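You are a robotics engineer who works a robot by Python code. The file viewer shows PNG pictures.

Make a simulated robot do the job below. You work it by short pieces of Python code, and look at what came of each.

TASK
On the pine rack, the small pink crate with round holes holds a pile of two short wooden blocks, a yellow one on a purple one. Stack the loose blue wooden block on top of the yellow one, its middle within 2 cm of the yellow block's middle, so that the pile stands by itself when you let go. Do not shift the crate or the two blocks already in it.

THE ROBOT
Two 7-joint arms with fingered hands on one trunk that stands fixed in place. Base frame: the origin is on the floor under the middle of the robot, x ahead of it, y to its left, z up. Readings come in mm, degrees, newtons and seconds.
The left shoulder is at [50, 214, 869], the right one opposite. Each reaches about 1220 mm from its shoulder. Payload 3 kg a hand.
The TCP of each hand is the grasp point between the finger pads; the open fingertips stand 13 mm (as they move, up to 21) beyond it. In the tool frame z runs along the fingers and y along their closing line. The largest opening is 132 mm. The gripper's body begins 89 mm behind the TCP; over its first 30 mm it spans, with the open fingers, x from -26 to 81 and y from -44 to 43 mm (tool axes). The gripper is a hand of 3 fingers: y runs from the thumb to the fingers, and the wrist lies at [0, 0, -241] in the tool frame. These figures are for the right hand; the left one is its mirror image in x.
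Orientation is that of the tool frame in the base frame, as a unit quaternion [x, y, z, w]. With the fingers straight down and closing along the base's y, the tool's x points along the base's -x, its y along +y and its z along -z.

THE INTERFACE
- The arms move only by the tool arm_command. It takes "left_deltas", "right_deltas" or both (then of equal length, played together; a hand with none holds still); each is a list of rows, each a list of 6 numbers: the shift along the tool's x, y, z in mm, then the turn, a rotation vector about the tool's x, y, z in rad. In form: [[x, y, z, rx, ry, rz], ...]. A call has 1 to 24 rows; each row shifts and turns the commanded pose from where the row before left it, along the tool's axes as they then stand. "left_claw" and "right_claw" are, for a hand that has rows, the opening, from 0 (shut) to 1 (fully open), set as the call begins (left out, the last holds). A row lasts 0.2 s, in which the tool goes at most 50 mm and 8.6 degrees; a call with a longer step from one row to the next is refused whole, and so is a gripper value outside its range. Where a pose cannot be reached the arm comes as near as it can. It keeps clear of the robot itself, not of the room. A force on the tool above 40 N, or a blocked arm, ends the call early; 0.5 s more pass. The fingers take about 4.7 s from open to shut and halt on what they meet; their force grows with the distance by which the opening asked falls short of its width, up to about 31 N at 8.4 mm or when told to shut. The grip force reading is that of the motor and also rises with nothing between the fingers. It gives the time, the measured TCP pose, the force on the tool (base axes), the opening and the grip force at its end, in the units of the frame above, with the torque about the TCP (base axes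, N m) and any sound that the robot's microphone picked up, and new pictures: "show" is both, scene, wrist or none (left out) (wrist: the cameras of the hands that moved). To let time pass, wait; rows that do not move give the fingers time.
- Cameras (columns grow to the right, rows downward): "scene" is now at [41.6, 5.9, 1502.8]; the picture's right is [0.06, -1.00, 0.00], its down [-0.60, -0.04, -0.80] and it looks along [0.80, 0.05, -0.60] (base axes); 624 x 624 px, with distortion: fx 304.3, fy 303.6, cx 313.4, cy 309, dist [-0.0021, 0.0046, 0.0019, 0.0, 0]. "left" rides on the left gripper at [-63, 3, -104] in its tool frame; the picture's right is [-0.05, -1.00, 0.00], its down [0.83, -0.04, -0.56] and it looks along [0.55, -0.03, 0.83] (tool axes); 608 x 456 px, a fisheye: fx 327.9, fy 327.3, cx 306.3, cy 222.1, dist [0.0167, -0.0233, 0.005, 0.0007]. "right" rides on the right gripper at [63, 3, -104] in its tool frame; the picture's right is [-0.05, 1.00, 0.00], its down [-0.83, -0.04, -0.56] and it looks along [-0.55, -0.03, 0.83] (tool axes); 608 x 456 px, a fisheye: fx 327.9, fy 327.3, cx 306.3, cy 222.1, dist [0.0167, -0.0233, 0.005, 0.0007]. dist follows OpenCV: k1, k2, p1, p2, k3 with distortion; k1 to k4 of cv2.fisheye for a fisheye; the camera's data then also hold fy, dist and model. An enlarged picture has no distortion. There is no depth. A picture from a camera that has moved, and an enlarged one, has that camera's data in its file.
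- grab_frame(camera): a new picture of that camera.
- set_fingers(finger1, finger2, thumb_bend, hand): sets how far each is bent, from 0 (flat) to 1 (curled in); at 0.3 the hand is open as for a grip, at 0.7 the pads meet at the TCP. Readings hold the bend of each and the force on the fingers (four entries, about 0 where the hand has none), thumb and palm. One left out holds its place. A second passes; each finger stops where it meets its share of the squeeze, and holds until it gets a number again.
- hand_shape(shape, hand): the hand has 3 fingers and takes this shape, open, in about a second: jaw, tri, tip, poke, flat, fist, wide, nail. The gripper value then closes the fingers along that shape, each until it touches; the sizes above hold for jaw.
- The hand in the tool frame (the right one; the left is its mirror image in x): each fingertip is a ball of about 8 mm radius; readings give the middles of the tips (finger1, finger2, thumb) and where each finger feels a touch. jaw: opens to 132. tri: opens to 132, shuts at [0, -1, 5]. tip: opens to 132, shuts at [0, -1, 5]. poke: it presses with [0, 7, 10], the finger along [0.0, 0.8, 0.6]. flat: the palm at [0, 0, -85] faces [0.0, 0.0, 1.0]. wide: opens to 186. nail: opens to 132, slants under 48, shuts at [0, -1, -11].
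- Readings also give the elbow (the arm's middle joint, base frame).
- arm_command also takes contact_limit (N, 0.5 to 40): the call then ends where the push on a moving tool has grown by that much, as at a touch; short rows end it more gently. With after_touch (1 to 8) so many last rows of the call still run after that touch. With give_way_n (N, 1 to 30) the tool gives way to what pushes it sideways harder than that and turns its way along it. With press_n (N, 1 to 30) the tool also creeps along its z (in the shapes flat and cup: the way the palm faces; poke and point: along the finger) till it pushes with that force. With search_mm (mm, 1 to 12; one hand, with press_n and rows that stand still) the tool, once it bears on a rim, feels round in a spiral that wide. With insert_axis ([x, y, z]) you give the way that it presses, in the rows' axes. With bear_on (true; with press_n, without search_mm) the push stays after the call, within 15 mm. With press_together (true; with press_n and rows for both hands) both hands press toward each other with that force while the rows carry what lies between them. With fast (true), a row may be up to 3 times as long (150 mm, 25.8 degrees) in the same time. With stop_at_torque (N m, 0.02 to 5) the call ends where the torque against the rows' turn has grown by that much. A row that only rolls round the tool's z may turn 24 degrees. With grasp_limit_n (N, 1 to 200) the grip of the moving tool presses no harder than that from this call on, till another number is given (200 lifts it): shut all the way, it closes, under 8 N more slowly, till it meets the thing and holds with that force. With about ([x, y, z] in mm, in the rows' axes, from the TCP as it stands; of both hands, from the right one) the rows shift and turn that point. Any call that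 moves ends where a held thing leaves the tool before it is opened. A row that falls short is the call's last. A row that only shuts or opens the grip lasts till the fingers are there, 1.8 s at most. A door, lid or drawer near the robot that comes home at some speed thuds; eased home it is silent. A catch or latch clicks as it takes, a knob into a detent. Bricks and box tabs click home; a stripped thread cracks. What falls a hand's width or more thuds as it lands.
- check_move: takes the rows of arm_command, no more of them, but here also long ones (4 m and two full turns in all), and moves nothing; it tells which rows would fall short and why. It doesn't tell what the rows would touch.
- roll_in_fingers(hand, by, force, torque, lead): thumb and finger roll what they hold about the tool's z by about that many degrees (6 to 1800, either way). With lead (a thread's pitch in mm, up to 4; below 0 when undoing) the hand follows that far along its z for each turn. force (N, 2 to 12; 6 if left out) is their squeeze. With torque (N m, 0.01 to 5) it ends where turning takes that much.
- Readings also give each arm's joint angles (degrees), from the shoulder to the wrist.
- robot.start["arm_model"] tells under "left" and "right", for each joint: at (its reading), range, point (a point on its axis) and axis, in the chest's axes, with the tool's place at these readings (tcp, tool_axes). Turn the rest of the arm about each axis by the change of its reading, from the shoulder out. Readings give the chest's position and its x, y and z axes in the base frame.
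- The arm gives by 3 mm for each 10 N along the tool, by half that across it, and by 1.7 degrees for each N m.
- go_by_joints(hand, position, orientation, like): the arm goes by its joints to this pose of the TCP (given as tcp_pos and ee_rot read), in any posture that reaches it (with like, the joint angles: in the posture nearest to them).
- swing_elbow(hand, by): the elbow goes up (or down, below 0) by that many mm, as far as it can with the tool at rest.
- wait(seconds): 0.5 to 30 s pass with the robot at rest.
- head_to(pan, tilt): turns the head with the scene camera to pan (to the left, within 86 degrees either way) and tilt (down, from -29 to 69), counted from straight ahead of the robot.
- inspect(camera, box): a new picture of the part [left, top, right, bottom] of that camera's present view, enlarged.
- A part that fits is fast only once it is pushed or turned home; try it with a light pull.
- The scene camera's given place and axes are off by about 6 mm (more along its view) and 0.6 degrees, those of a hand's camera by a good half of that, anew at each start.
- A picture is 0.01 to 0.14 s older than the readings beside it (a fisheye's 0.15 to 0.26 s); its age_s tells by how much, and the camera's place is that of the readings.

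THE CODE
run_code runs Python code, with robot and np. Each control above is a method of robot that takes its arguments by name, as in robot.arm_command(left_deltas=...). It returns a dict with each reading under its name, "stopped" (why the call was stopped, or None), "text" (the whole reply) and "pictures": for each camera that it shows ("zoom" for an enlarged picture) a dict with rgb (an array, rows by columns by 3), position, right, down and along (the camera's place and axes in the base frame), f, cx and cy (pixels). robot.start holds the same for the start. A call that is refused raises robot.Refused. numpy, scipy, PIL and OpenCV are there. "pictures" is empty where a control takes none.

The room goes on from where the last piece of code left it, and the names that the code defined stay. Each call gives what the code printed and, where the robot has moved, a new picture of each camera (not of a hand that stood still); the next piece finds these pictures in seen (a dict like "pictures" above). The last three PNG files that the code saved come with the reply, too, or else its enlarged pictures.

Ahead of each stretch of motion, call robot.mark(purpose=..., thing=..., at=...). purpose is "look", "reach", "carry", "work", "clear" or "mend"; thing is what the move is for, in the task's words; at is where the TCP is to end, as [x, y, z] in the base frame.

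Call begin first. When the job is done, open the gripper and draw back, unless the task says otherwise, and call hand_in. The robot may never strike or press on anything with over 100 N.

Request:
begin()

```text
The code runs in /workdir/runs/start0.
clock: 0.0
left_tcp_pos: [413.4, 214.2, 1159.1]
left_ee_rot: [0.0, 1.0, 0.001, 0.0]
left_contact_force: [0.2, 0.0, 0.2]
left_wrist_torque: [-0.02, 0.01, -0.04]
left_gripper_width: 131.8
left_gripper_force: 0.0
left_shape: jaw
left_bend: [0.3, 0.3, 0.3]
left_finger forces: [0.0, 0.0, 0.1, 0.1, 0.0, 0.0]
left_fingertips: [[-12.2, 74.0, 5.4], [11.7, 73.4, 5.4], [0.2, -75.1, 3.5]]
left_joint angles: [-0.4, -1.6, 0.3, 23.0, -0.5, 31.0, 90.4]
left_elbow: [170.3, 214.7, 1497.0]
right_tcp_pos: [559.1, -212.6, 1158.6]
right_ee_rot: [0.001, 1.0, 0.0, 0.0]
right_contact_force: [0.1, -0.5, -0.4]
right_wrist_torque: [-0.01, 0.03, -0.02]
right_gripper_width: 131.8
right_gripper_force: 0.0
right_shape: jaw
right_bend: [0.3, 0.3, 0.3]
right_finger forces: [0.1, 0.0, 0.0, 0.0, 0.0, 0.1]
right_fingertips: [[12.7, 73.9, 4.9], [-12.8, 74.1, 5.5], [-0.4, -74.9, 3.9]]
right_joint angles: [-4.5, 5.9, 2.7, 15.4, -5.2, 33.6, -88.1]
right_elbow: [307.0, -221.2, 1464.7]
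chest position: [-0.7, -0.5, 953.0]
chest axes: [[1.0, 0.0, 0.0], [0.0, 1.0, 0.0], [0.0, 0.0, 1.0]]
head pan, tilt: [3.6, 36.6]
at 0 s; pictures: scene, right, left
```

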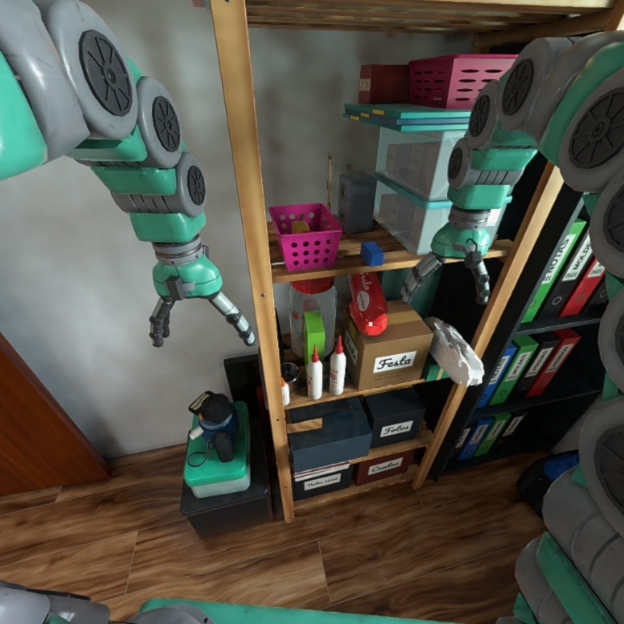

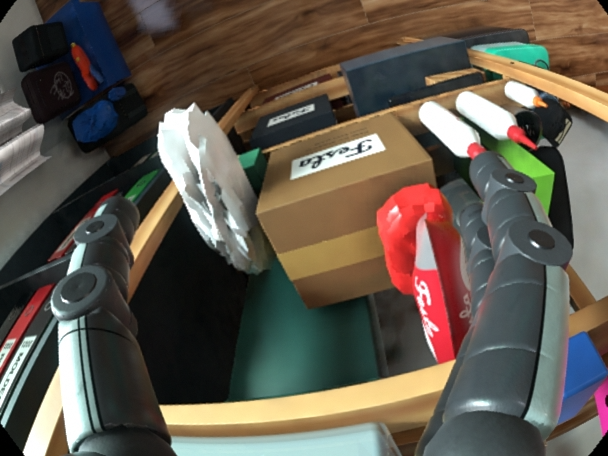

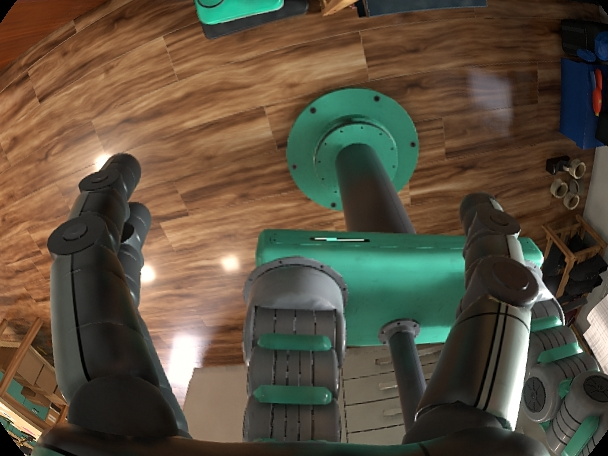

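```python
import json, cv2
from PIL import Image
s=robot.start
print(s.keys())
for k,v in s['pictures'].items():
    print(k,{a:b for a,b in v.items() if a!='rgb'})
print(s['arm_model'])
z1=robot.inspect(camera='scene',box=[255,185,395,325])
z2=robot.inspect(camera='scene',box=[260,190,360,290])
z3=robot.inspect(camera='scene',box=[200,0,624,424])
for z in (z1,z2,z3):
    print({a:(b if a!='rgb' else b.shape) for a,b in z['pictures']['zoom'].items()})
print(z1['text'])
```

```text
dict_keys(['stopped', 'text', 'clock', 'left_tcp_pos', 'left_ee_rot', 'left_contact_force', 'left_wrist_torque', 'left_gripper_width', 'left_gripper_force', 'left_shape', 'left_bend', 'left_finger forces', 'left_fingertips', 'left_joint angles', 'left_elbow', 'right_tcp_pos', 'right_ee_rot', 'right_contact_force', 'right_wrist_torque', 'right_gripper_width', 'right_gripper_force', 'right_shape', 'right_bend', 'right_finger forces', 'right_fingertips', 'right_joint angles', 'right_elbow', 'chest position', 'chest axes', 'head pan, tilt', 'pictures', 'arm_model'])
scene {'position': array([  41.6,    5.9, 1502.8]), 'right': array([ 0.0635, -0.998 ,  0.    ]), 'down': array([-0.5954, -0.0379, -0.8025]), 'along': array([ 0.8009,  0.0509, -0.5966]), 'f': 304.3, 'cx': 313.4, 'cy': 309.0, 'fy': 303.6, 'dist': array([-0.0021,  0.0046,  0.0019,  0.    ,  0.    ]), 'model': 'radial', 'age_s': 0.038}
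right {'position': array([ 496.2, -210.5, 1263.6]), 'right': array([5.060e-02, 9.987e-01, 6.000e-04]), 'down': array([ 0.8305, -0.0423,  0.5554]), 'along': array([ 0.5547, -0.0277, -0.8316]), 'f': 327.9, 'cx': 306.3, 'cy': 222.1, 'fy': 327.3, 'dist': array([ 0.0167, -0.0233,  0.005 ,  0.0007]), 'model': 'fisheye', 'age_s': 0.227}
left {'position': array([ 478. ,  217.1, 1262.5]), 'right': array([ 5.350e-02, -9.985e-01,  2.000e-04]), 'down': array([-0.8297, -0.0443,  0.5564]), 'along': array([-0.5556, -0.0298, -0.8309]), 'f': 327.9, 'cx': 306.3, 'cy': 222.1, 'fy': 327.3, 'dist': array([ 0.0167, -0.0233,  0.005 ,  0.0007]), 'model': 'fisheye', 'age_s': 0.23}
{'left': {'at': [-0.36, -1.57, 0.25, 22.95, -0.5, 30.98, 90.37], 'range': [[-141.0, 141.0], [-24.0, 37.0], [-36.0, 36.0], [-17.0, 37.0], [-164.0, 164.0], [-39.0, 39.0], [-172.0, 172.0]], 'point': [[50.0, 213.7, -85.0], [43.8, 213.8, 151.4], [31.3, 214.2, 302.4], [166.8, 215.3, 539.9], [242.5, 214.9, 543.8], [413.6, 213.7, 446.5], [413.6, 213.7, 386.5]], 'axis': [[0.0, 0.0, 1.0], [0.0186, 2.9999, 0.0], [-1.9932, 0.0124, -0.1647], [0.0277, 3.9998, -0.0351], [-0.9987, 0.0065, -0.051], [0.0194, 2.9999, -0.0002], [0.0003, 0.0001, 1.0]], 'slides': [False, False, False, False, False, False, False], 'tcp': [413.6, 213.7, 205.2], 'tool_axes': [[-1.0, 0.0, 0.0003], [0.0, 1.0, -0.0001], [-0.0003, -0.0001, -1.0]]}, 'right': {'at': [-4.47, 5.87, 2.68, 15.37, -5.2, 33.6, -88.12], 'range': [[-141.0, 141.0], [-24.0, 37.0], [-36.0, 36.0], [-17.0, 37.0], [-164.0, 164.0], [-39.0, 39.0], [-172.0, 172.0]], 'point': [[50.0, -213.8, -85.0], [73.1, -211.9, 149.5], [119.0, -211.9, 293.9], [308.6, -222.0, 512.5], [383.0, -219.6, 526.7], [559.0, -213.9, 446.5], [559.0, -213.9, 386.5]], 'axis': [[0.0, 0.0, -1.0], [-0.2337, 2.9909, 0.0], [1.9006,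 0.1485, -0.6046], [-0.1978, 3.9792, 0.3556], [0.9817, 0.032, 0.1875], [-0.0978, 2.9984, -0.0004], [0.0, -0.0001, -1.0]], 'slides': [False, False, False, False, False, False, False], 'tcp': [559.0, -213.9, 205.2], 'tool_axes': [[-1.0, 0.0002, 0.0], [0.0002, 1.0, -0.0001], [0.0, -0.0001, -1.0]]}}
{'position': array([  41.6,    5.9, 1502.8]), 'right': array([ 0.0635, -0.998 ,  0.    ]), 'down': array([-0.5954, -0.0379, -0.8025]), 'along': array([ 0.8009,  0.0509, -0.5966]), 'f': 1349.7, 'cx': 260.5, 'cy': 552.8, 'age_s': 0.038, 'rgb': (624, 624, 3)}
{'position': array([  41.6,    5.9, 1502.8]), 'right': array([ 0.0635, -0.998 ,  0.    ]), 'down': array([-0.5954, -0.0379, -0.8025]), 'along': array([ 0.8009,  0.0509, -0.5966]), 'f': 1889.4, 'cx': 332.9, 'cy': 742.4, 'age_s': 0.038, 'rgb': (624, 624, 3)}
{'position': array([  41.6,    5.9, 1502.8]), 'right': array([ 0.0635, -0.998 ,  0.    ]), 'down': array([-0.5954, -0.0379, -0.8025]), 'along': array([ 0.8009,  0.0509, -0.5966]), 'f': 446.4, 'cx': 167.9, 'cy': 455.2, 'age_s': 0.038, 'rgb': (624, 624, 3)}
4.44 times; it has an f, cx and cy of its own
at 0 s; pictures: 002_zoom.png, 003_zoom.png, 004_zoom.png
```

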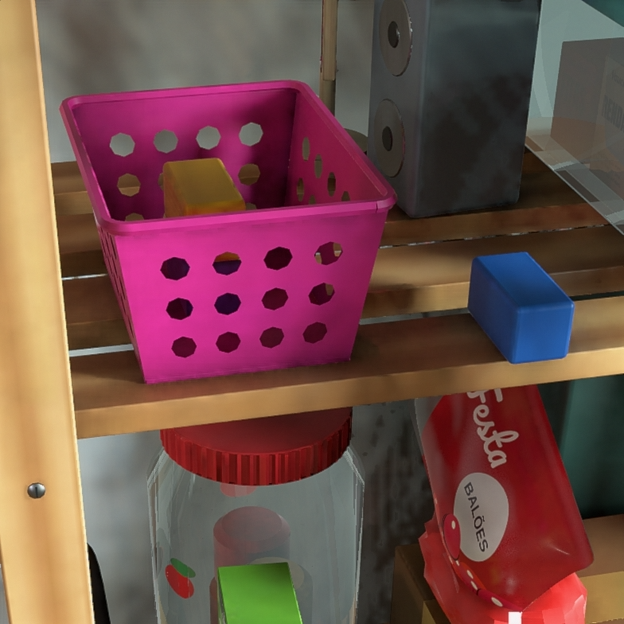

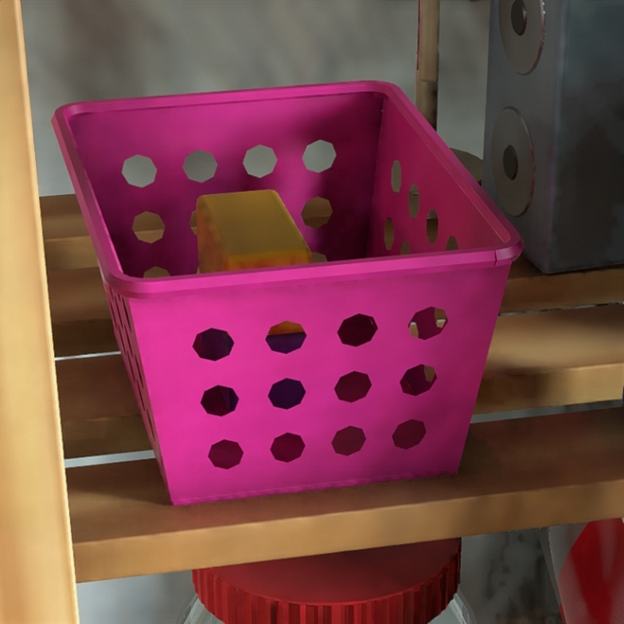

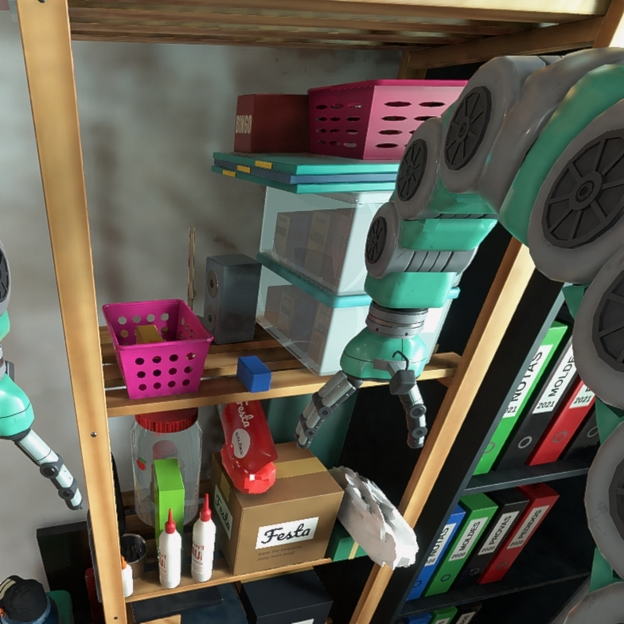

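```python
zb=robot.inspect(camera='scene',box=[345,225,405,285])
zr=robot.inspect(camera='right',box=[488,300,608,456])
zr2=robot.inspect(camera='right',box=[120,280,480,456])
for z in (zb,zr,zr2):
    print({a:(b if a!='rgb' else b.shape) for a,b in z['pictures']['zoom'].items()})
```

```text
{'position': array([  41.6,    5.9, 1502.8]), 'right': array([ 0.0635, -0.998 ,  0.    ]), 'down': array([-0.5954, -0.0379, -0.8025]), 'along': array([ 0.8009,  0.0509, -0.5966]), 'f': 3148.1, 'cx': -326.3, 'cy': 873.0, 'age_s': 0.038, 'rgb': (624, 624, 3)}
{'position': array([ 496.2, -210.5, 1263.6]), 'right': array([5.060e-02, 9.987e-01, 6.000e-04]), 'down': array([ 0.8305, -0.0423,  0.5554]), 'along': array([ 0.5547, -0.0277, -0.8316]), 'f': 324.5, 'cx': -88.0, 'cy': -88.0, 'age_s': 0.227, 'rgb': (608, 608, 3)}
{'position': array([ 496.2, -210.5, 1263.6]), 'right': array([5.060e-02, 9.987e-01, 6.000e-04]), 'down': array([ 0.8305, -0.0423,  0.5554]), 'along': array([ 0.5547, -0.0277, -0.8316]), 'f': 395.7, 'cx': 317.9, 'cy': 68.4, 'age_s': 0.227, 'rgb': (608, 608, 3)}
at 0 s; pictures: 005_zoom.png, 006_zoom.png, 007_zoom.png
```

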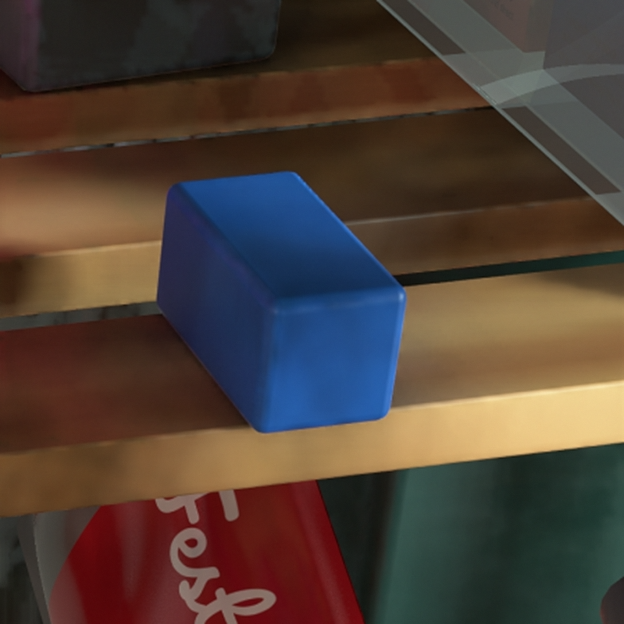

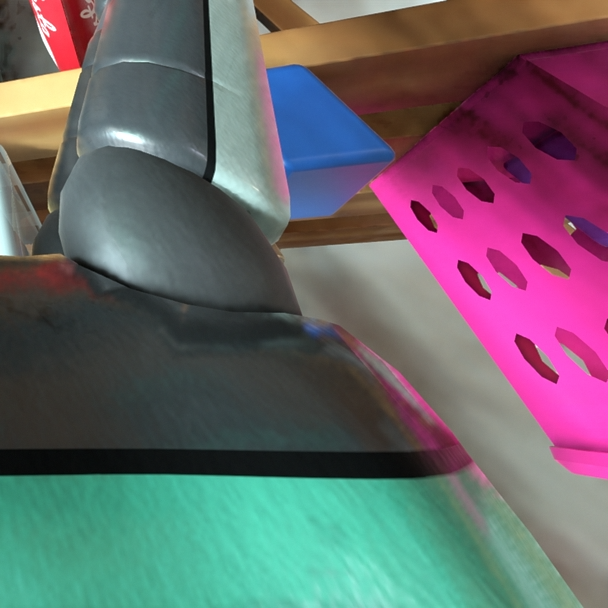

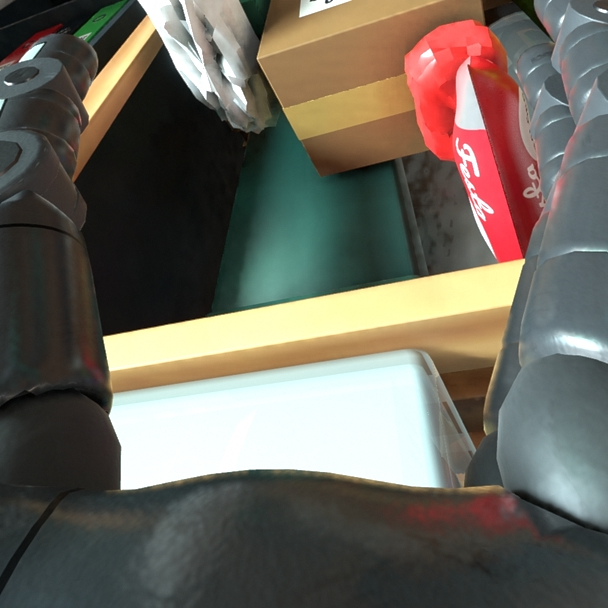

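```python
def Z(z): return z['pictures']['zoom']
def ray(p,u,v):
    if 'dist' in p and p.get('model')=='fisheye':
        K=np.array([[p['f'],0,p['cx']],[0,p['fy'],p['cy']],[0,0,1.]])
        x,y=cv2.fisheye.undistortPoints(np.array([[[u,v]]],float),K,np.array(p['dist'],float))[0,0]
    elif 'dist' in p:
        K=np.array([[p['f'],0,p['cx']],[0,p['fy'],p['cy']],[0,0,1.]])
        x,y=cv2.undistortPoints(np.array([[[u,v]]],float),K,np.array(p['dist'],float))[0,0]
    else:
        x=(u-p['cx'])/p['f'];y=(v-p['cy'])/p['f']
    d=p['along']+x*p['right']+y*p['down']
    return np.array(p['position'],float),d/np.linalg.norm(d)
def tri(*rs):
    A=np.zeros((3,3));b=np.zeros(3)
    for o,d in rs:
        M=np.eye(3)-np.outer(d,d);A+=M;b+=M@o
    X=np.linalg.solve(A,b)
    return X,[np.linalg.norm(np.cross(X-o,d)) for o,d in rs]
def onz(r,z):
    o,d=r;return o+d*(z-o[2])/d[2]
def proj(p,X):
    X=np.atleast_2d(X)-p['position']
    c=np.stack([X@p['right'],X@p['down'],X@p['along']],1)
    if 'dist' in p:
        K=np.array([[p['f'],0,p['cx']],[0,p['fy'],p['cy']],[0,0,1.]])
        if p.get('model')=='fisheye':
            return cv2.fisheye.projectPoints(c[None].astype(float),np.zeros(3),np.zeros(3),K,np.array(p['dist'],float))[0][0]
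        return cv2.projectPoints(c,np.zeros(3),np.zeros(3),K,np.array(p['dist'],float))[0][:,0]
    return np.stack([p['cx']+p['f']*c[:,0]/c[:,2],p['cy']+p['f']*c[:,1]/c[:,2]],1)
np.set_printoptions(precision=1,suppress=True)
print('blk bot FL',tri(ray(Z(zb),258,432),ray(Z(zr),300,65)))
print('blk top FL',tri(ray(Z(zb),272,300),ray(Z(zr),396,155)))
print('blk top RL',tri(ray(Z(zb),170,183),ray(Z(zr),330,216)))
print('crate bot FR',tri(ray(Z(z2),458,473),ray(Z(zr),520,55)))
print('crate top RR',tri(ray(Z(z2),392,82),ray(Z(zr),556,465)))
```

```text
blk bot FL (array([ 613.3,  -76.3, 1195.6]), [np.float64(1.5408228717421435), np.float64(1.5408228717423118)])
blk top FL (array([ 613.6,  -76. , 1223.9]), [np.float64(0.7490971056488975), np.float64(0.7490971056483007)])
blk top RL (array([ 668.4,  -59.6, 1224.1]), [np.float64(1.290984427779114), np.float64(1.2909844277791926)])
crate bot FR (array([ 612.5,   -0.3, 1195. ]), [np.float64(1.3160802112165682), np.float64(1.3160802112162266)])
crate top RR (array([ 759.9,   29.3, 1278.3]), [np.float64(0.0882350873721781), np.float64(0.08823508737204794)])
at 0 s; pictures: none, as the robot has not moved
```

```python
zs=1195.3
for n,(u,v) in dict(RL=(170,183),RR=(297,171),FR=(405,288),FL=(272,300)).items():
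    print('blue top',n,onz(ray(Z(zb),u,v),1224))
for n,(u,v) in dict(FL=(258,433),FR=(388,420),RL=(156,305)).items():
    print('blue bot',n,onz(ray(Z(zb),u,v),zs))
for n,(u,v) in dict(RL=(52,107),RR=(392,80),FR=(526,246),FL=(112,284)).items():
    print('crate top',n,onz(ray(Z(z2),u,v),1278.3))
for n,(u,v) in dict(FL=(172,505),FR=(458,473)).items():
    print('crate bot',n,onz(ray(Z(z2),u,v),zs))
for n,(u,v) in dict(RL=(198,196),RR=(274,190),R2=(311,252),L2=(226,266)).items():
    print('yellow top',n,onz(ray(Z(z2),u,v),1256))
for n,(u,v) in dict(a=(0,457),b=(624,378)).items():
    print('shelf edge',n,onz(ray(Z(zb),u,v),zs))
for n,(u,v) in dict(spkFL=(411,218),spkFR=(520,205),box1=(624,235),box2=(530,150), post=(75,412)).items():
    print(n,onz(ray(Z(z1),u,v),zs))
za=robot.inspect(camera='scene',box=[280,205,330,255])
zc=robot.inspect(camera='scene',box=[200,0,420,220])
zd=robot.inspect(camera='scene',box=[330,40,570,280])
```

```text
blue top RL [ 665.5  -59.1 1224. ]
blue top RR [ 673.3  -86.4 1224. ]
blue top FR [ 618.7 -102.4 1224. ]
blue top FL [ 611.7  -75.7 1224. ]
blue bot FL [ 610.3  -76.  1195.3]
blue bot FR [ 617.4 -102.8 1195.3]
blue bot RL [ 666.4  -58.9 1195.3]
crate top RL [ 723.   151.6 1278.3]
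crate top RR [ 762.    29.4 1278.3]
crate top FR [ 602.5  -18.  1278.3]
crate top FL [ 565.5  104.6 1278.3]
crate bot FL [ 581.4   93.1 1195.3]
crate bot FR [ 609.2   -0.3 1195.3]
yellow top RL [ 697.4   96.  1256. ]
yellow top RR [ 705.    69.4 1256. ]
yellow top R2 [ 648.4   51.9 1256. ]
yellow top L2 [ 634.7   79.1 1256. ]
shelf edge a [ 597.1  -23.9 1195.3]
shelf edge b [ 638.9 -153.9 1195.3]
spkFL [ 780.8  -33.5 1195.3]
spkFR [ 804.1  -97.6 1195.3]
box1 [ 764.4 -151.7 1195.3]
box2 [ 895.2 -112.1 1195.3]
post [ 553.8  121.  1195.3]
at 0 s; pictures: 008_zoom.png, 009_zoom.png, 010_zoom.png
```

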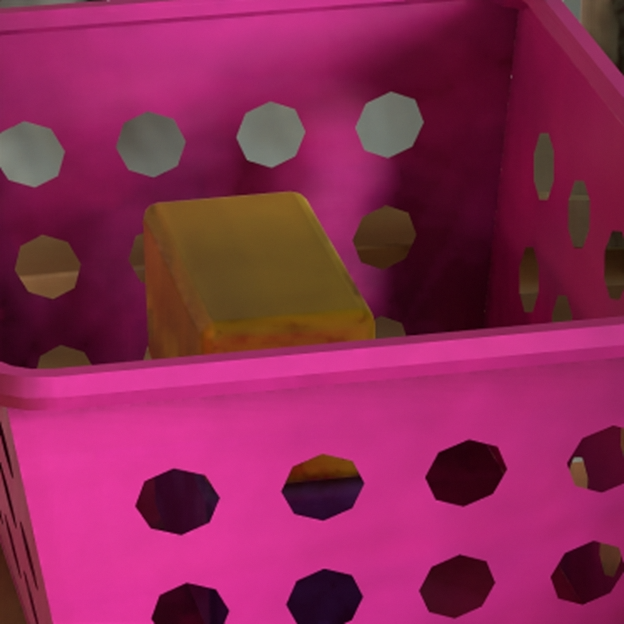

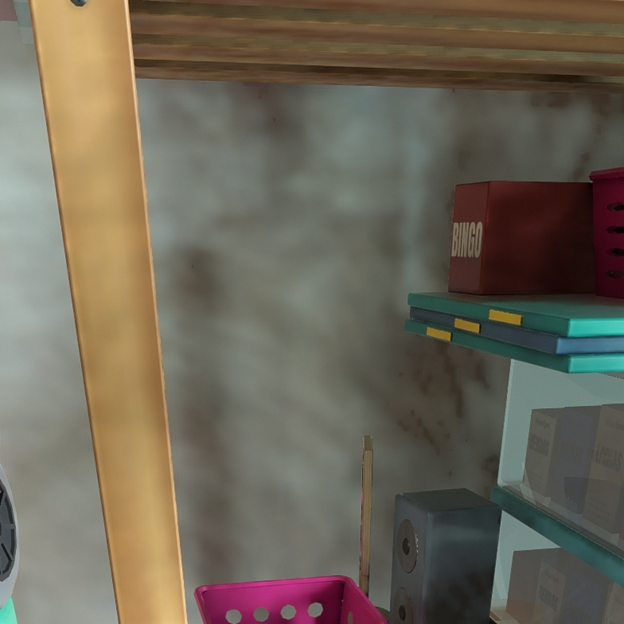

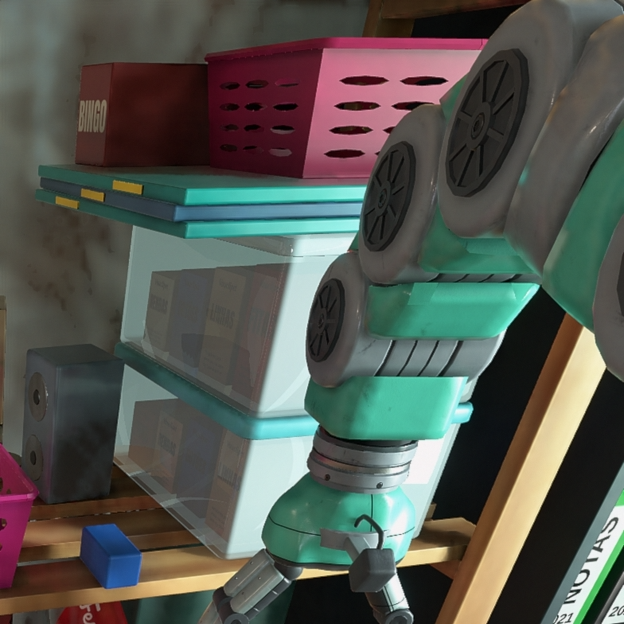

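```python
ang=np.radians(17.0)
D=np.array([np.cos(ang),np.sin(ang),0]);L=np.array([-np.sin(ang),np.cos(ang),0]);U=np.array([0,0,1.])
def rk(X): return np.array([X@D,X@L,X[2]])
def W(d,l,z): return d*D+l*L+z*U
def ond(r,dd):
    o,d=r;return o+d*(dd-o@D)/(d@D)
def onl(r,ll):
    o,d=r;return o+d*(ll-o@L)/(d@L)
S=s['pictures']['scene']
print('foot',rk(onz(ray(S,286,523),0)),rk(onz(ray(S,294,521),0)), 'right foot',rk(onz(ray(S,413,487),0)),rk(onz(ray(S,420,487),0)))
print('edge',rk(onz(ray(Z(zb),0,457),zs)),rk(onz(ray(Z(zb),624,378),zs)))
for dd in (545,563):
    print(dd,'screw',rk(ond(ray(Z(z1),37,490),dd)),rk(ond(ray(Z(zc),78,-2),dd)),'post right edge',rk(ond(ray(Z(z1),75,412),dd)),rk(ond(ray(Z(zc),135,70),dd)),'left',rk(ond(ray(Z(zc),40,70),dd)))
for dd in (850,880,900,950):
    print('upper rear',rk(ond(ray(Z(zc),137,78),dd)),rk(ond(ray(Z(zc),624,92),dd)))
for dd in (520,545,570):
    print('folder',rk(ond(ray(Z(zd),184,190),dd)),rk(ond(ray(Z(zd),184,240),dd)),'box lid',rk(ond(ray(Z(zd),250,430),dd)))
print('box bottom FL',rk(onz(ray(Z(zd),225,558),zs)))
ze=robot.inspect(camera='scene',box=[420,0,624,204])
zf=robot.inspect(camera='scene',box=[400,130,560,310])
zg=robot.inspect(camera='scene',box=[60,70,280,350])
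```

```text
foot [552.   -8.3   0. ] [551.4 -42.7   0. ] right foot [ 558.1 -602.8    0. ] [ 550.7 -634.3    0. ]
edge [ 564.  -197.4 1195.3] [ 566.  -333.9 1195.3]
545 screw [ 545.   -24.8 1170. ] [ 545.   -24.2 1581.3] post right edge [ 545.   -44.7 1207. ] [ 545.   -44.4 1560.3] left [ 545.    -5.  1559.3]
563 screw [ 563.   -25.5 1158.1] [ 563.   -24.8 1584.1] post right edge [ 563.   -46.  1196.5] [ 563.   -45.8 1562.4] left [ 563.    -5.  1561.3]
upper rear [ 850.   -68.2 1591.1] [ 850.  -436.9 1592.6]
upper rear [ 880.   -70.5 1594.4] [ 880.  -452.8 1595.9]
upper rear [ 900.   -72.  1596.6] [ 900.  -463.5 1598.2]
upper rear [ 950.   -75.9 1602. ] [ 950.  -490.1 1603.7]
folder [ 520.  -249.2 1469.1] [ 520.  -253.7 1444.7] box lid [ 520.  -323.8 1330.5]
folder [ 545.  -261.9 1467.3] [ 545.  -266.7 1441.7] box lid [ 545.  -340.4 1321.5]
folder [ 570.  -274.6 1465.5] [ 570.  -279.6 1438.6] box lid [ 570.  -357.  1312.5]
box bottom FL [ 589.6 -372.9 1195.3]
at 0 s; pictures: 011_zoom.png, 012_zoom.png, 013_zoom.png
```

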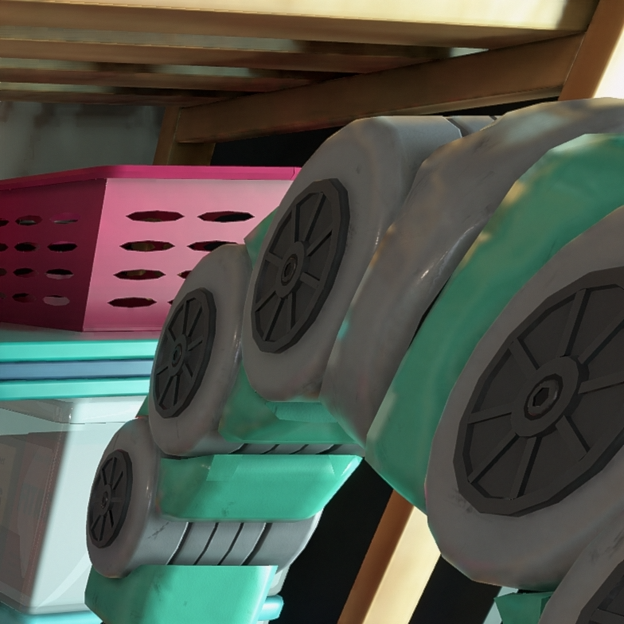

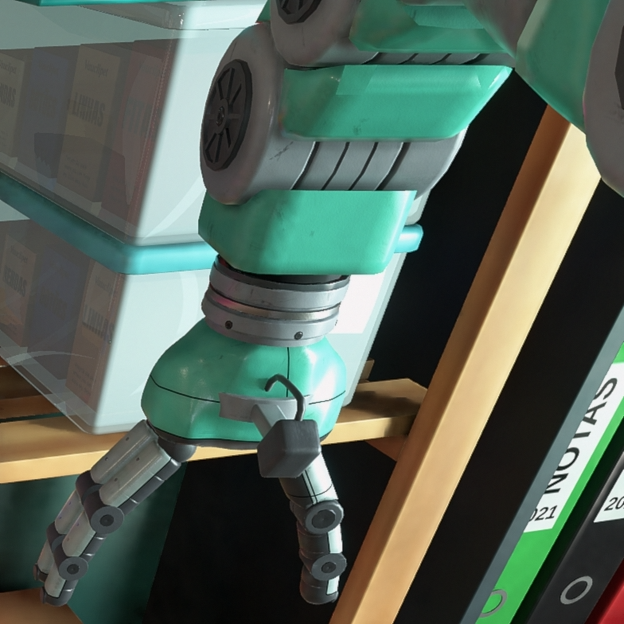

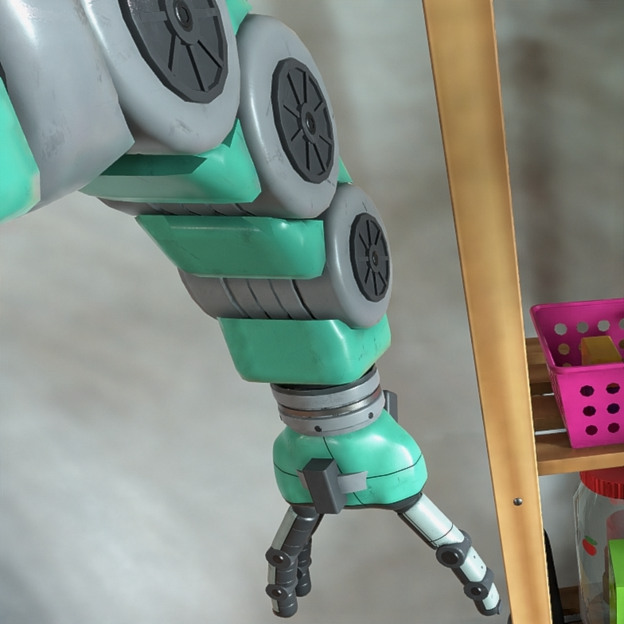

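```python
from scipy.spatial.transform import Rotation as Rot
from scipy.optimize import least_squares
def onx(r,x):
    o,d=r;return o+d*(x-o[0])/d[0]
def ony(r,y):
    o,d=r;return o+d*(y-o[1])/d[1]
print('h3 disc',onx(ray(Z(zf),222,118),558),'rim',ony(ray(Z(zf),215,203),-172),ony(ray(Z(zf),245,26),-172))
print('h2 disc',onx(ray(Z(ze),177,352),516),'rim',ony(ray(Z(ze),225,244),-168),ony(ray(Z(ze),170,457),-168))
print('h1 disc',onx(ray(Z(ze),291,270),446),'rim',ony(ray(Z(ze),365,117),-165),ony(ray(Z(ze),290,402),-165))
print('body',onx(ray(Z(zf),141,402),559),onx(ray(Z(zf),346,385),550))
print('upper shelf front-bottom',rk(ond(ray(Z(ze),300,17),565)),rk(ond(ray(Z(ze),590,33),565)))
print('side rail',rk(onl(ray(Z(ze),580,37),-603)),rk(onl(ray(Z(ze),560,98),-603)),rk(onl(ray(Z(ze),180,108),-603)),rk(onl(ray(Z(ze),176,142),-603)))
# folders: left edge
for z in (1463,1466,1469):
    print('folder top',z,rk(onz(ray(Z(zd),184,190),z)),rk(onz(ray(Z(zd),39,166),z)))
for n,(u,v) in dict(RL=(146,204),RR=(303,191),FR=(373,314),FL=(212,326)).items():
    print('yellow top',n,rk(onz(ray(Z(za),u,v),1255)))
for n,(u,v) in dict(RL=(170,183),RR=(297,171),FR=(405,288),FL=(272,300)).items():
    print('blue top',n,rk(onz(ray(Z(zb),u,v),1224)))
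for n,(u,v) in dict(RL=(52,107),RR=(392,80),FR=(526,246),FL=(112,284)).items():
    print('crate top',n,rk(onz(ray(Z(z2),u,v),1278.3)))
print('yellow/purple seam',rk(ond(ray(Z(za),325,478),636)))
```

```text
h3 disc [ 558.  -175.5 1404.6] rim [ 530.3 -172.  1375.9] [ 548.3 -172.  1441.4]
h2 disc [ 516.  -174.5 1470.5] rim [ 481.2 -168.  1506.5] [ 476.4 -168.  1437. ]
h1 disc [ 446.  -178.4 1499.1] rim [ 401.5 -165.  1534.3] [ 389.  -165.  1466.1]
body [ 559.  -171.3 1268.8] [ 550.  -266.  1284.9]
upper shelf front-bottom [ 565.  -430.2 1592.7] [ 565.  -601.8 1592.8]
side rail [ 570.6 -603.  1592.2] [ 567.5 -603.  1568.9] [ 882.  -603.  1594.3] [ 876.8 -603.  1574.1]
folder top 1463 [ 605.8 -292.7 1463. ] [ 915.5 -293.5 1463. ]
folder top 1466 [ 563.3 -271.2 1466. ] [ 849.6 -271.8 1466. ]
folder top 1469 [ 520.8 -249.6 1469. ] [ 783.7 -250.2 1469. ]
yellow top RL [ 697.7 -112.4 1255. ]
yellow top RR [ 697.5 -141.2 1255. ]
yellow top FR [ 638.5 -140.8 1255. ]
yellow top FL [ 639.7 -113.3 1255. ]
blue top RL [ 619.1 -251.1 1224. ]
blue top RR [ 618.6 -279.5 1224. ]
blue top FR [ 561.7 -278.9 1224. ]
blue top FL [ 562.9 -251.3 1224. ]
crate top RL [ 735.7  -66.4 1278.3]
crate top RR [ 737.3 -194.7 1278.3]
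crate top FR [ 570.9 -193.4 1278.3]
crate top FL [ 571.4  -65.3 1278.3]
yellow/purple seam [ 636.  -131.5 1227.3]
at 0 s; pictures: none, as the robot has not moved
```

```python
from scipy.spatial.transform import Slerp
def toolR(pitch,yaw=17.0):
    a=np.radians(yaw);t=np.radians(pitch)
    d=np.array([np.cos(a),np.sin(a),0]);l=np.array([-np.sin(a),np.cos(a),0])
    z=d*np.cos(t)-U*np.sin(t)
    return Rot.from_matrix(np.stack([np.cross(l,z),l,z],1))
def rows_from(p,R,poses):
    out=[]
    for q,Q in poses:
        out.append([float(v) for v in np.r_[R.inv().apply(q-p),(R.inv()*Q).as_rotvec()]]);p,R=q,Q
    return out
def bez(P,t):
    P=[np.array(p,float) for p in P]
    while len(P)>1: P=[a*(1-t)+b*t for a,b in zip(P[:-1],P[1:])]
    return P[0]
def ease(n): 
    t=np.arange(1,n+1)/n
    return 0.35*t+0.65*(3*t**2-2*t**3)
def path(P,R0,R1,n):
    sl=Slerp([0,1],Rot.concatenate([R0,R1]))
    return [(bez(P,t),sl(min(t,1.0))) for t in ease(n)]
cp=np.array(s['right_tcp_pos']);cR=Rot.from_quat(s['right_ee_rot'])
Rg=toolR(62);zt=Rg.apply([0,0,1])
grasp=W(590.5,-265.2,1212.8)-10.5*zt
pre=grasp-55*zt
place=grasp+W(668.3-590.5,-127+265.2,1255-1195.3)
print(rk(cp),rk(pre),rk(grasp),rk(place))
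r=robot.check_move(right_deltas=rows_from(cp,cR,[(pre,Rg),(grasp,Rg),(W(545,-255,1318),Rg),(W(610,-140,1318),Rg),(place+[0,0,15],Rg),(place,Rg),(place-110*zt,Rg)]))
print(r)
P1=path([cp,W(490,-310,1262),pre],cR,Rg,12)
for q,Q in P1: print(rk(q),'wrist',rk(q+Q.apply([0,0,-241])),'tip',rk(q+Q.apply([-20,0,21])))
```

```text
[ 472.5 -366.8 1158.6] [ 559.7 -265.2 1270.6] [ 585.6 -265.2 1222.1] [ 663.4 -127.  1281.8]
{'stopped': None, 'text': 'right hand would fall short: row 7 (row 7: joint 6 at its end (1 is at the shoulder); short by 14.0 mm and 0.0 degrees; no clear posture reaches the last pose from here; it does with the tool turned by [13.0, 4.0, 7.0] degrees about the base axes)\nright fingertips at the last pose, as now bent (base frame): [[592.0, 125.0, 1369.0], [612.0, 131.0, 1380.0], [645.0, -15.0, 1376.0]]', 'right hand would fall short': 'row 7 (row 7: joint 6 at its end (1 is at the shoulder); short by 14.0 mm and 0.0 degrees; no clear posture reaches the last pose from here; it does with the tool turned by [13.0, 4.0, 7.0] degrees about the base axes)', 'right fingertips at the last pose, as now bent (base frame)': [[592.0, 125.0, 1369.0], [612.0, 131.0, 1380.0], [645.0, -15.0, 1376.0]], 'pictures': {}}
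[ 474.1 -362.  1167.1] wrist [ 469.2 -361.3 1408.1] tip [ 493.7 -367.7 1146.5]
[ 476.8 -354.8 1179.5] wrist [ 464.4 -353.1 1420.2] tip [ 497.2 -360.2 1159.6]
[ 481.  -345.7 1194.3] wrist [ 458.8 -343.  1434.3] tip [ 502.2 -350.8 1175.2]
[ 486.7 -335.4 1209.9] wrist [ 453.3 -331.8 1448.5] tip [ 509.  -339.9 1191.8]
[ 494.1 -324.3 1224.9] wrist [ 448.5 -320.1 1461.5] tip [ 517.4 -328.3 1208.1]
[ 503.1 -313.  1238.3] wrist [ 444.8 -308.6 1472.1] tip [ 527.3 -316.4 1222.8]
[ 513.3 -302.  1249.5] wrist [ 442.5 -297.8 1479.8] tip [ 538.4 -304.7 1235.3]
[ 524.2 -291.7 1258. ] wrist [ 441.7 -288.1 1484.4] tip [ 550.1 -293.7 1245.1]
[ 535.2 -282.6 1264. ] wrist [ 442.1 -279.9 1486.3] tip [ 561.8 -283.9 1252.3]
[ 545.5 -274.9 1267.7] wrist [ 443.5 -273.2 1486.1] tip [ 572.5 -275.6 1257.2]
[ 554.  -269.  1269.7] wrist [ 445.2 -268.3 1484.8] tip [ 581.3 -269.3 1260. ]
[ 559.7 -265.2 1270.6] wrist [ 446.6 -265.2 1483.4] tip [ 587.3 -265.2 1261.5]
at 0 s; pictures: scene
```

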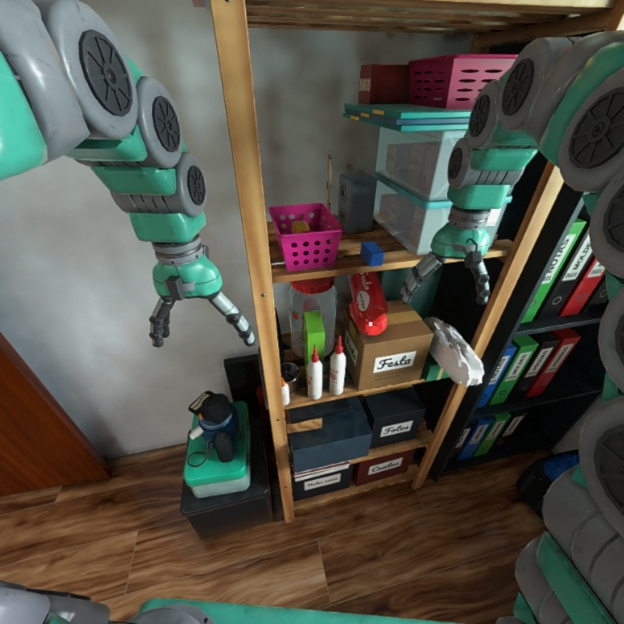

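```python
def fk(q):
    q=np.radians(q);p=np.array([50,-213.8,868.]);R=Rot.from_rotvec([0,0,-q[0]]);pts=[p]
    def adv(l):
        nonlocal p
        p=p+R.apply([0,0,l]);pts.append(p)
    adv(84.7)
    for i in range(3): R=R*Rot.from_rotvec([0,q[1],0]);adv(75.8)
    for i in range(2): R=R*Rot.from_rotvec([q[2],0,0]);adv(75.8)
    for i in range(4): R=R*Rot.from_rotvec([0,q[3],0]);adv(75.8)
    R=R*Rot.from_rotvec([0,0,q[4]]);adv(65)
    for i in range(3): R=R*Rot.from_rotvec([0,q[5],0]);adv(75.8 if i<2 else 241.3)
    R=R*Rot.from_rotvec([0,0,q[6]+np.pi/2])
    return np.array(pts),R
q0=np.array(s['arm_model']['right']['at']);rng=np.array(s['arm_model']['right']['range'])
pts,R_=fk(q0);print(pts[-1],R_.as_quat()*100)
def ik(p,R,q):
    def f(x):
        P,Q=fk(x);return np.r_[P[-1]-p,300*(R.inv()*Q).as_rotvec(),0.03*(x-q)*[1,3,2,4,1,3,1]]
    r=least_squares(f,np.clip(q,rng[:,0]+1e-3,rng[:,1]-1e-3),bounds=(rng[:,0],rng[:,1]));return r.x,np.linalg.norm(r.fun[:6])
boxes=dict(upper=([563,-620,1591],[900,0,1620]),post=([548,-46,0],[570,-4,1700]),rail=([563,-46,1567],[900,-4,1595]),folder=([535,-600,1438],[860,-256,1470]),lefth=([400,10,1100],[520,150,1560]))
def clear(q):
    P,_=fk(q);P=np.array([rk(x) for x in P]);out={}
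    for n,(a,b) in boxes.items():
        m=1e9
        for i in range(len(P)-6,len(P)-1):
            for t in np.linspace(0,1 if i<len(P)-2 else .63,12):
                x=P[i]*(1-t)+P[i+1]*t
                m=min(m,np.linalg.norm(x-np.clip(x,a,b))-45)
        out[n]=round(m)
    return out
q=q0
for p_,R_ in P1[1::2]+[(grasp,Rg),(grasp+[0,0,25],Rg),(W(560,-255,1300),Rg),(W(560,-220,1318),Rg),(W(580,-170,1318),Rg),(W(620,-135,1318),Rg),(place+[0,0,15],Rg),(place,Rg),(place-45*zt,Rg),(W(590,-140,1340),Rg),(W(490,-190,1330),toolR(55))]:
    q,e=ik(p_,R_,q);print(rk(p_),q,round(e,1),clear(q))
```

```text
[ 558.9 -213.9 1157.9] [  0. 100.   0.  -0.]
[ 476.8 -354.8 1179.5] [ -5.6   5.3   2.5  15.1  -4.6  33.5 -88.5] 0.0 {'upper': 135, 'post': 272, 'rail': 295, 'folder': 28, 'lefth': 293}
[ 486.7 -335.4 1209.9] [ -7.4   4.5   2.2  14.8  -3.8  33.  -89.5] 0.0 {'upper': 131, 'post': 252, 'rail': 279, 'folder': 35, 'lefth': 280}
[ 503.1 -313.  1238.3] [ -9.5   3.8   2.   14.7  -2.8  31.9 -90.7] 0.0 {'upper': 123, 'post': 229, 'rail': 258, 'folder': 34, 'lefth': 264}
[ 524.2 -291.7 1258. ] [-11.5   3.4   1.8  14.9  -2.1  30.1 -92.1] 0.0 {'upper': 116, 'post': 205, 'rail': 238, 'folder': 27, 'lefth': 247}
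[ 545.5 -274.9 1267.7] [-13.1   3.1   1.7  15.4  -1.6  28.1 -93.5] 0.0 {'upper': 114, 'post': 187, 'rail': 224, 'folder': 18, 'lefth': 235}
[ 559.7 -265.2 1270.6] [-14.1   3.    1.7  15.8  -1.4  26.6 -94.4] 0.0 {'upper': 113, 'post': 176, 'rail': 217, 'folder': 12, 'lefth': 228}
[ 585.6 -265.2 1222.1] [-14.1   3.7   1.8  17.5  -1.5  23.7 -94.3] 0.0 {'upper': 134, 'post': 174, 'rail': 226, 'folder': 12, 'lefth': 227}
[ 585.6 -265.2 1247.1] [-14.2   4.    1.7  15.9  -1.4  25.5 -94.4] 0.0 {'upper': 114, 'post': 174, 'rail': 215, 'folder': 0, 'lefth': 227}
[ 560. -255. 1300.] [-14.8   3.6   1.3  13.6  -0.9  28.8 -93.5] 0.0 {'upper': 95, 'post': 166, 'rail': 200, 'folder': -2, 'lefth': 218}
[ 560. -220. 1318.] [-16.9   4.1   0.   12.3  -0.   30.2 -90.1] 0.0 {'upper': 86, 'post': 132, 'rail': 166, 'folder': 5, 'lefth': 185}
[ 580. -170. 1318.] [-19.8   5.4  -1.6  10.8   0.9  30.9 -85.3] 0.0 {'upper': 68, 'post': 79, 'rail': 115, 'folder': 43, 'lefth': 135}
[ 620. -135. 1318.] [-21.9   8.3  -2.3   7.2   0.5  32.8 -82. ] 0.0 {'upper': 37, 'post': 44, 'rail': 66, 'folder': 76, 'lefth': 100}
[ 663.4 -127.  1296.8] [-22.3  10.9  -2.2   5.   -0.3  33.2 -81.5] 0.0 {'upper': 32, 'post': 36, 'rail': 55, 'folder': 84, 'lefth': 94}
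[ 663.4 -127.  1281.8] [-22.   10.2  -2.4   6.7   0.2  31.6 -81.4] 0.0 {'upper': 44, 'post': 36, 'rail': 63, 'folder': 84, 'lefth': 94}
[ 642.2 -127.  1321.5] [-22.7  10.4  -2.1   4.2  -0.5  34.7 -81.5] 0.0 {'upper': 21, 'post': 36, 'rail': 49, 'folder': 84, 'lefth': 92}
[ 590. -140. 1340.] [-22.3   7.1  -2.    7.4   0.1  33.7 -82.3] 0.0 {'upper': 49, 'post': 49, 'rail': 80, 'folder': 71, 'lefth': 105}
[ 490. -190. 1330.] [-20.8  -1.4  -0.6  18.   -1.1  25.7 -85.9] 0.0 {'upper': 164, 'post': 136, 'rail': 198, 'folder': 77, 'lefth': 155}
at 0 s; pictures: none, as the robot has not moved
```

```python
def go(poses,**kw):
    global cp,cR
    r=robot.arm_command(right_deltas=rows_from(cp,cR,poses),**kw)
    if r['stopped'] is None: cp,cR=poses[-1]
    else: cp,cR=np.array(r['right_tcp_pos']),Rot.from_quat(r['right_ee_rot'])
    print('stopped',r['stopped'],'cmd',rk(poses[-1][0]),'meas',rk(np.array(r['right_tcp_pos'])),'rot err',np.degrees((poses[-1][1].inv()*Rot.from_quat(r['right_ee_rot'])).as_rotvec()))
    print('\n'.join(l for l in r['text'].split('\n') if not l.startswith(('left','chest','head'))))
    return r
robot.mark(purpose='reach',thing='blue wooden block',at=[float(v) for v in pre])
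r=go(P1,right_claw=0.42)
```

```text
stopped None cmd [ 559.7 -265.2 1270.6] meas [ 558.4 -267.7 1270.2] rot err [-0.1  0.2 -0.2]
clock: 2.9
right_tcp_pos: [612.3, -92.7, 1270.2]
right_ee_rot: [-0.145, 0.96, 0.036, 0.238]
right_contact_force: [0.0, 0.1, -0.2]
right_wrist_torque: [-0.01, 0.01, 0.02]
right_gripper_width: 54.6
right_gripper_force: 0.1
right_shape: jaw
right_bend: [0.53, 0.53, 0.54]
right_finger forces: [0.1, 0.0, 0.1, 0.0, 0.0, 0.1]
right_fingertips: [[11.6, 35.0, 4.1], [-11.9, 34.4, 5.5], [-0.1, -37.2, 4.1]]
right_joint angles: [-13.7, 3.0, 1.6, 15.8, -1.1, 26.7, -94.7]
right_elbow: [241.1, -185.1, 1497.3]
right joints allow a turn about the tool's z of: [280.0, -90.0]
at 3 s; pictures: scene, right
```

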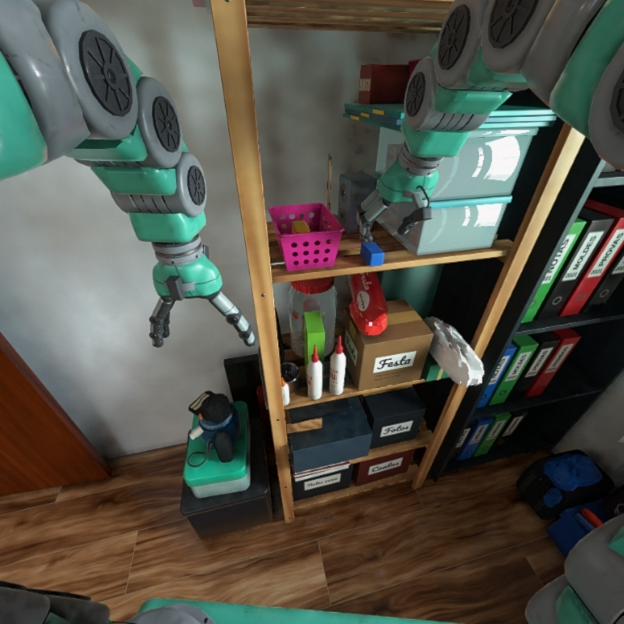

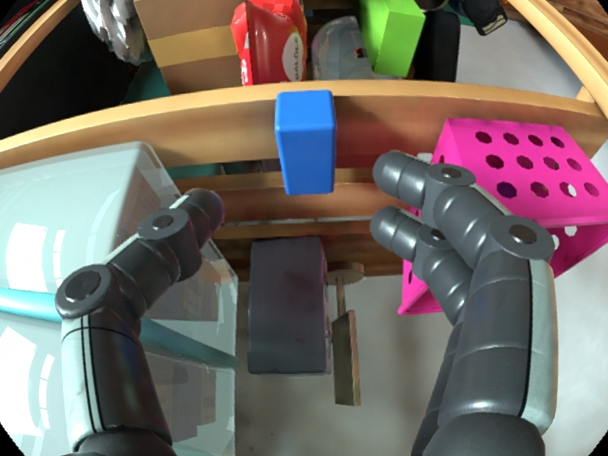

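```python
w1=robot.inspect(camera='right',box=[240,75,375,210])
w2=robot.inspect(camera='right',box=[390,100,608,320])
s2=robot.inspect(camera='scene',box=[335,50,565,280])
for z in (w1,w2,s2):
    print({a:(b if a!='rgb' else b.shape) for a,b in Z(z).items()})
```

```text
{'position': array([ 512.6, -118. , 1333.2]), 'right': array([-0.2,  1. ,  0. ]), 'down': array([0.5, 0.1, 0.9]), 'along': array([ 0.8,  0.2, -0.5]), 'f': 1346.1, 'cx': 298.1, 'cy': 657.7, 'age_s': 0.222, 'rgb': (608, 608, 3)}
{'position': array([ 512.6, -118. , 1333.2]), 'right': array([-0.2,  1. ,  0. ]), 'down': array([0.5, 0.1, 0.9]), 'along': array([ 0.8,  0.2, -0.5]), 'f': 523.2, 'cx': -136.7, 'cy': 337.3, 'age_s': 0.222, 'rgb': (608, 608, 3)}
{'position': array([  41.7,    5.9, 1502.8]), 'right': array([ 0.1, -1. ,  0. ]), 'down': array([-0.6, -0. , -0.8]), 'along': array([ 0.8,  0.1, -0.6]), 'f': 819.9, 'cx': -56.1, 'cy': 702.2, 'age_s': 0.033, 'rgb': (624, 624, 3)}
at 3 s; pictures: 018_zoom.png, 019_zoom.png, 020_zoom.png
```

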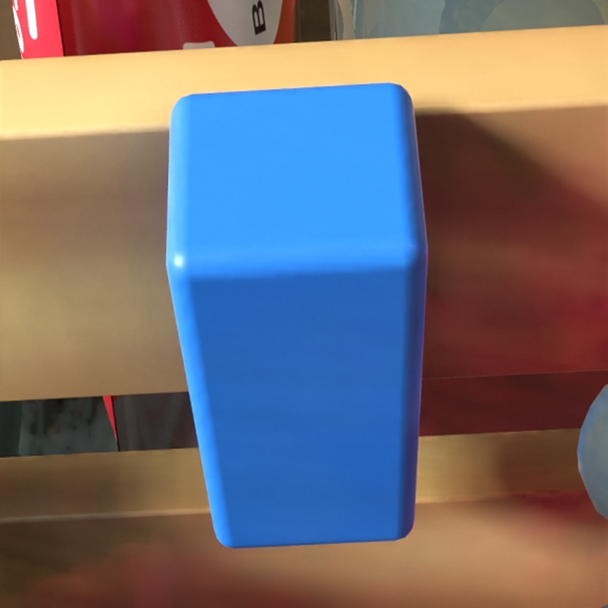

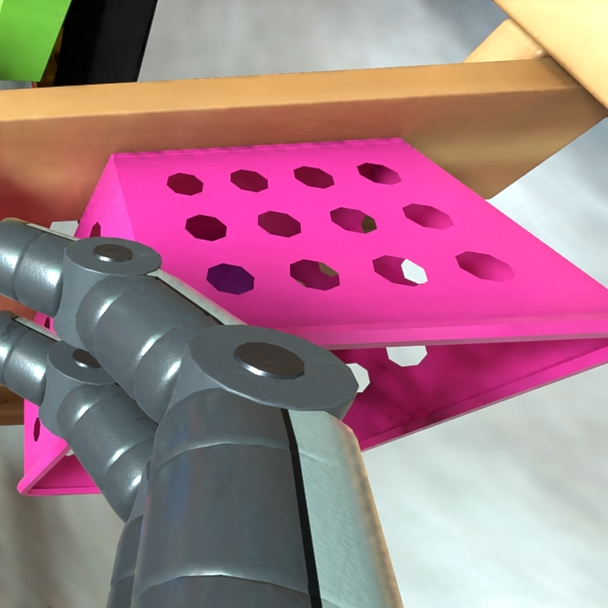

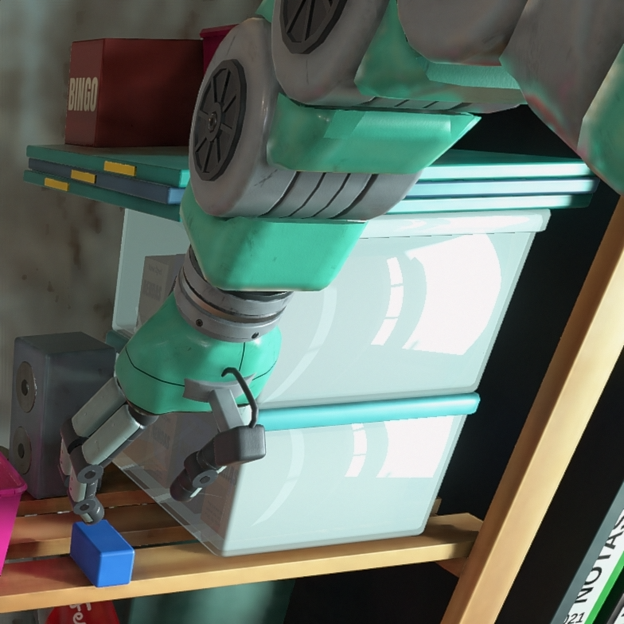

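```python
from scipy.spatial import ConvexHull
def mask_blue(p):
    h=cv2.cvtColor(np.ascontiguousarray(p['rgb']),cv2.COLOR_RGB2HSV)
    m=((h[...,0]>100)&(h[...,0]<130)&(h[...,1]>110)&(h[...,2]>50)).astype(np.uint8)
    m=cv2.morphologyEx(m,cv2.MORPH_OPEN,np.ones((3,3),np.uint8))
    c=max(cv2.findContours(m,cv2.RETR_EXTERNAL,cv2.CHAIN_APPROX_NONE)[0],key=cv2.contourArea)
    return c[::8,0].astype(float)
sph=np.array([[np.cos(a)*np.cos(b),np.sin(a)*np.cos(b),np.sin(b)] for a in np.linspace(0,np.pi/2,5) for b in np.linspace(0,np.pi/2,5)])
def boxpts(c,yaw,h,rr=2.0):
    P=np.concatenate([(np.array(h)-rr+rr*sph)*[a,b,e] for a in(-1,1) for b in(-1,1) for e in(-1,1)])
    return Rot.from_euler('z',yaw,degrees=True).apply(P)+c
def sil(p,P,cont):
    H=ConvexHull(proj(p,P));return (cont@H.equations[:,:2].T+H.equations[:,2]).max(1)
c1=mask_blue(Z(w1));c2=mask_blue(Z(zb));c3=mask_blue(Z(zr));c3=c3[(c3[:,0]>296)&(c3[:,1]<160)]
def f(x):
    P=boxpts(W(*x[:3]),x[3],[x[4],x[5],x[6]])
    return np.r_[sil(Z(w1),P,c1)/9,sil(Z(zb),P+x[7:10],c2)/4.6,sil(Z(zr),P,c3)/3,x[7:10]/15]
o=least_squares(f,[590,-265,1210,17,29,14.5,14.5,0,0,0],loss='soft_l1',f_scale=.3)
np.set_printoptions(precision=2)
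print(o.x,np.std(o.fun))
print('crate bot FR, wrist only',[rk(tri(ray(Z(zr),520,55),ray(Z(w2),113,153))[0])],tri(ray(Z(zr),520,55),ray(Z(w2),113,153))[1])
print('crate top RR, wrist only',[rk(tri(ray(Z(zr),553,460),ray(Z(w2),18,490))[0])],tri(ray(Z(zr),553,460),ray(Z(w2),18,490))[1])
print('blk bot FL, wrist only',rk(tri(ray(Z(zr),300,65),ray(Z(w1),405,85))[0]))
print('blk top FL, wrist only',rk(tri(ray(Z(zr),396,155),ray(Z(w1),424,252))[0]))
# check camera mount against the known fingertips
img=np.ascontiguousarray(seen['right']['rgb']).copy();img2=np.ascontiguousarray(Z(s2)['rgb']).copy()
T=Rot.from_quat(r['right_ee_rot']).apply(r['right_fingertips'])+r['right_tcp_pos']
img=cv2.resize(img,None,fx=2,fy=2)
for X,(u,v) in zip(T,proj(seen['right'],T)): cv2.circle(img,(int(2*u),int(2*v)),int(2*8*328/np.linalg.norm(X-seen['right']['position'])),(255,255,0),1)
Image.fromarray(img).save('chk.png')
```

```text
[ 593.27 -265.61 1210.45   16.66   28.53   14.23   14.84   -5.77   -0.53
    0.38] 0.8791841563136845
crate bot FR, wrist only [array([ 584.55, -181.45, 1196.91])] [np.float64(0.16431760960594938), np.float64(0.1643176096060686)]
crate top RR, wrist only [array([ 731.03, -195.35, 1276.83])] [np.float64(0.5844229033757041), np.float64(0.5844229033755693)]
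blk bot FL, wrist only [ 565.48 -251.98 1196.63]
blk top FL, wrist only [ 565.16 -251.68 1224.32]
at 3 s; pictures: chk.png
```

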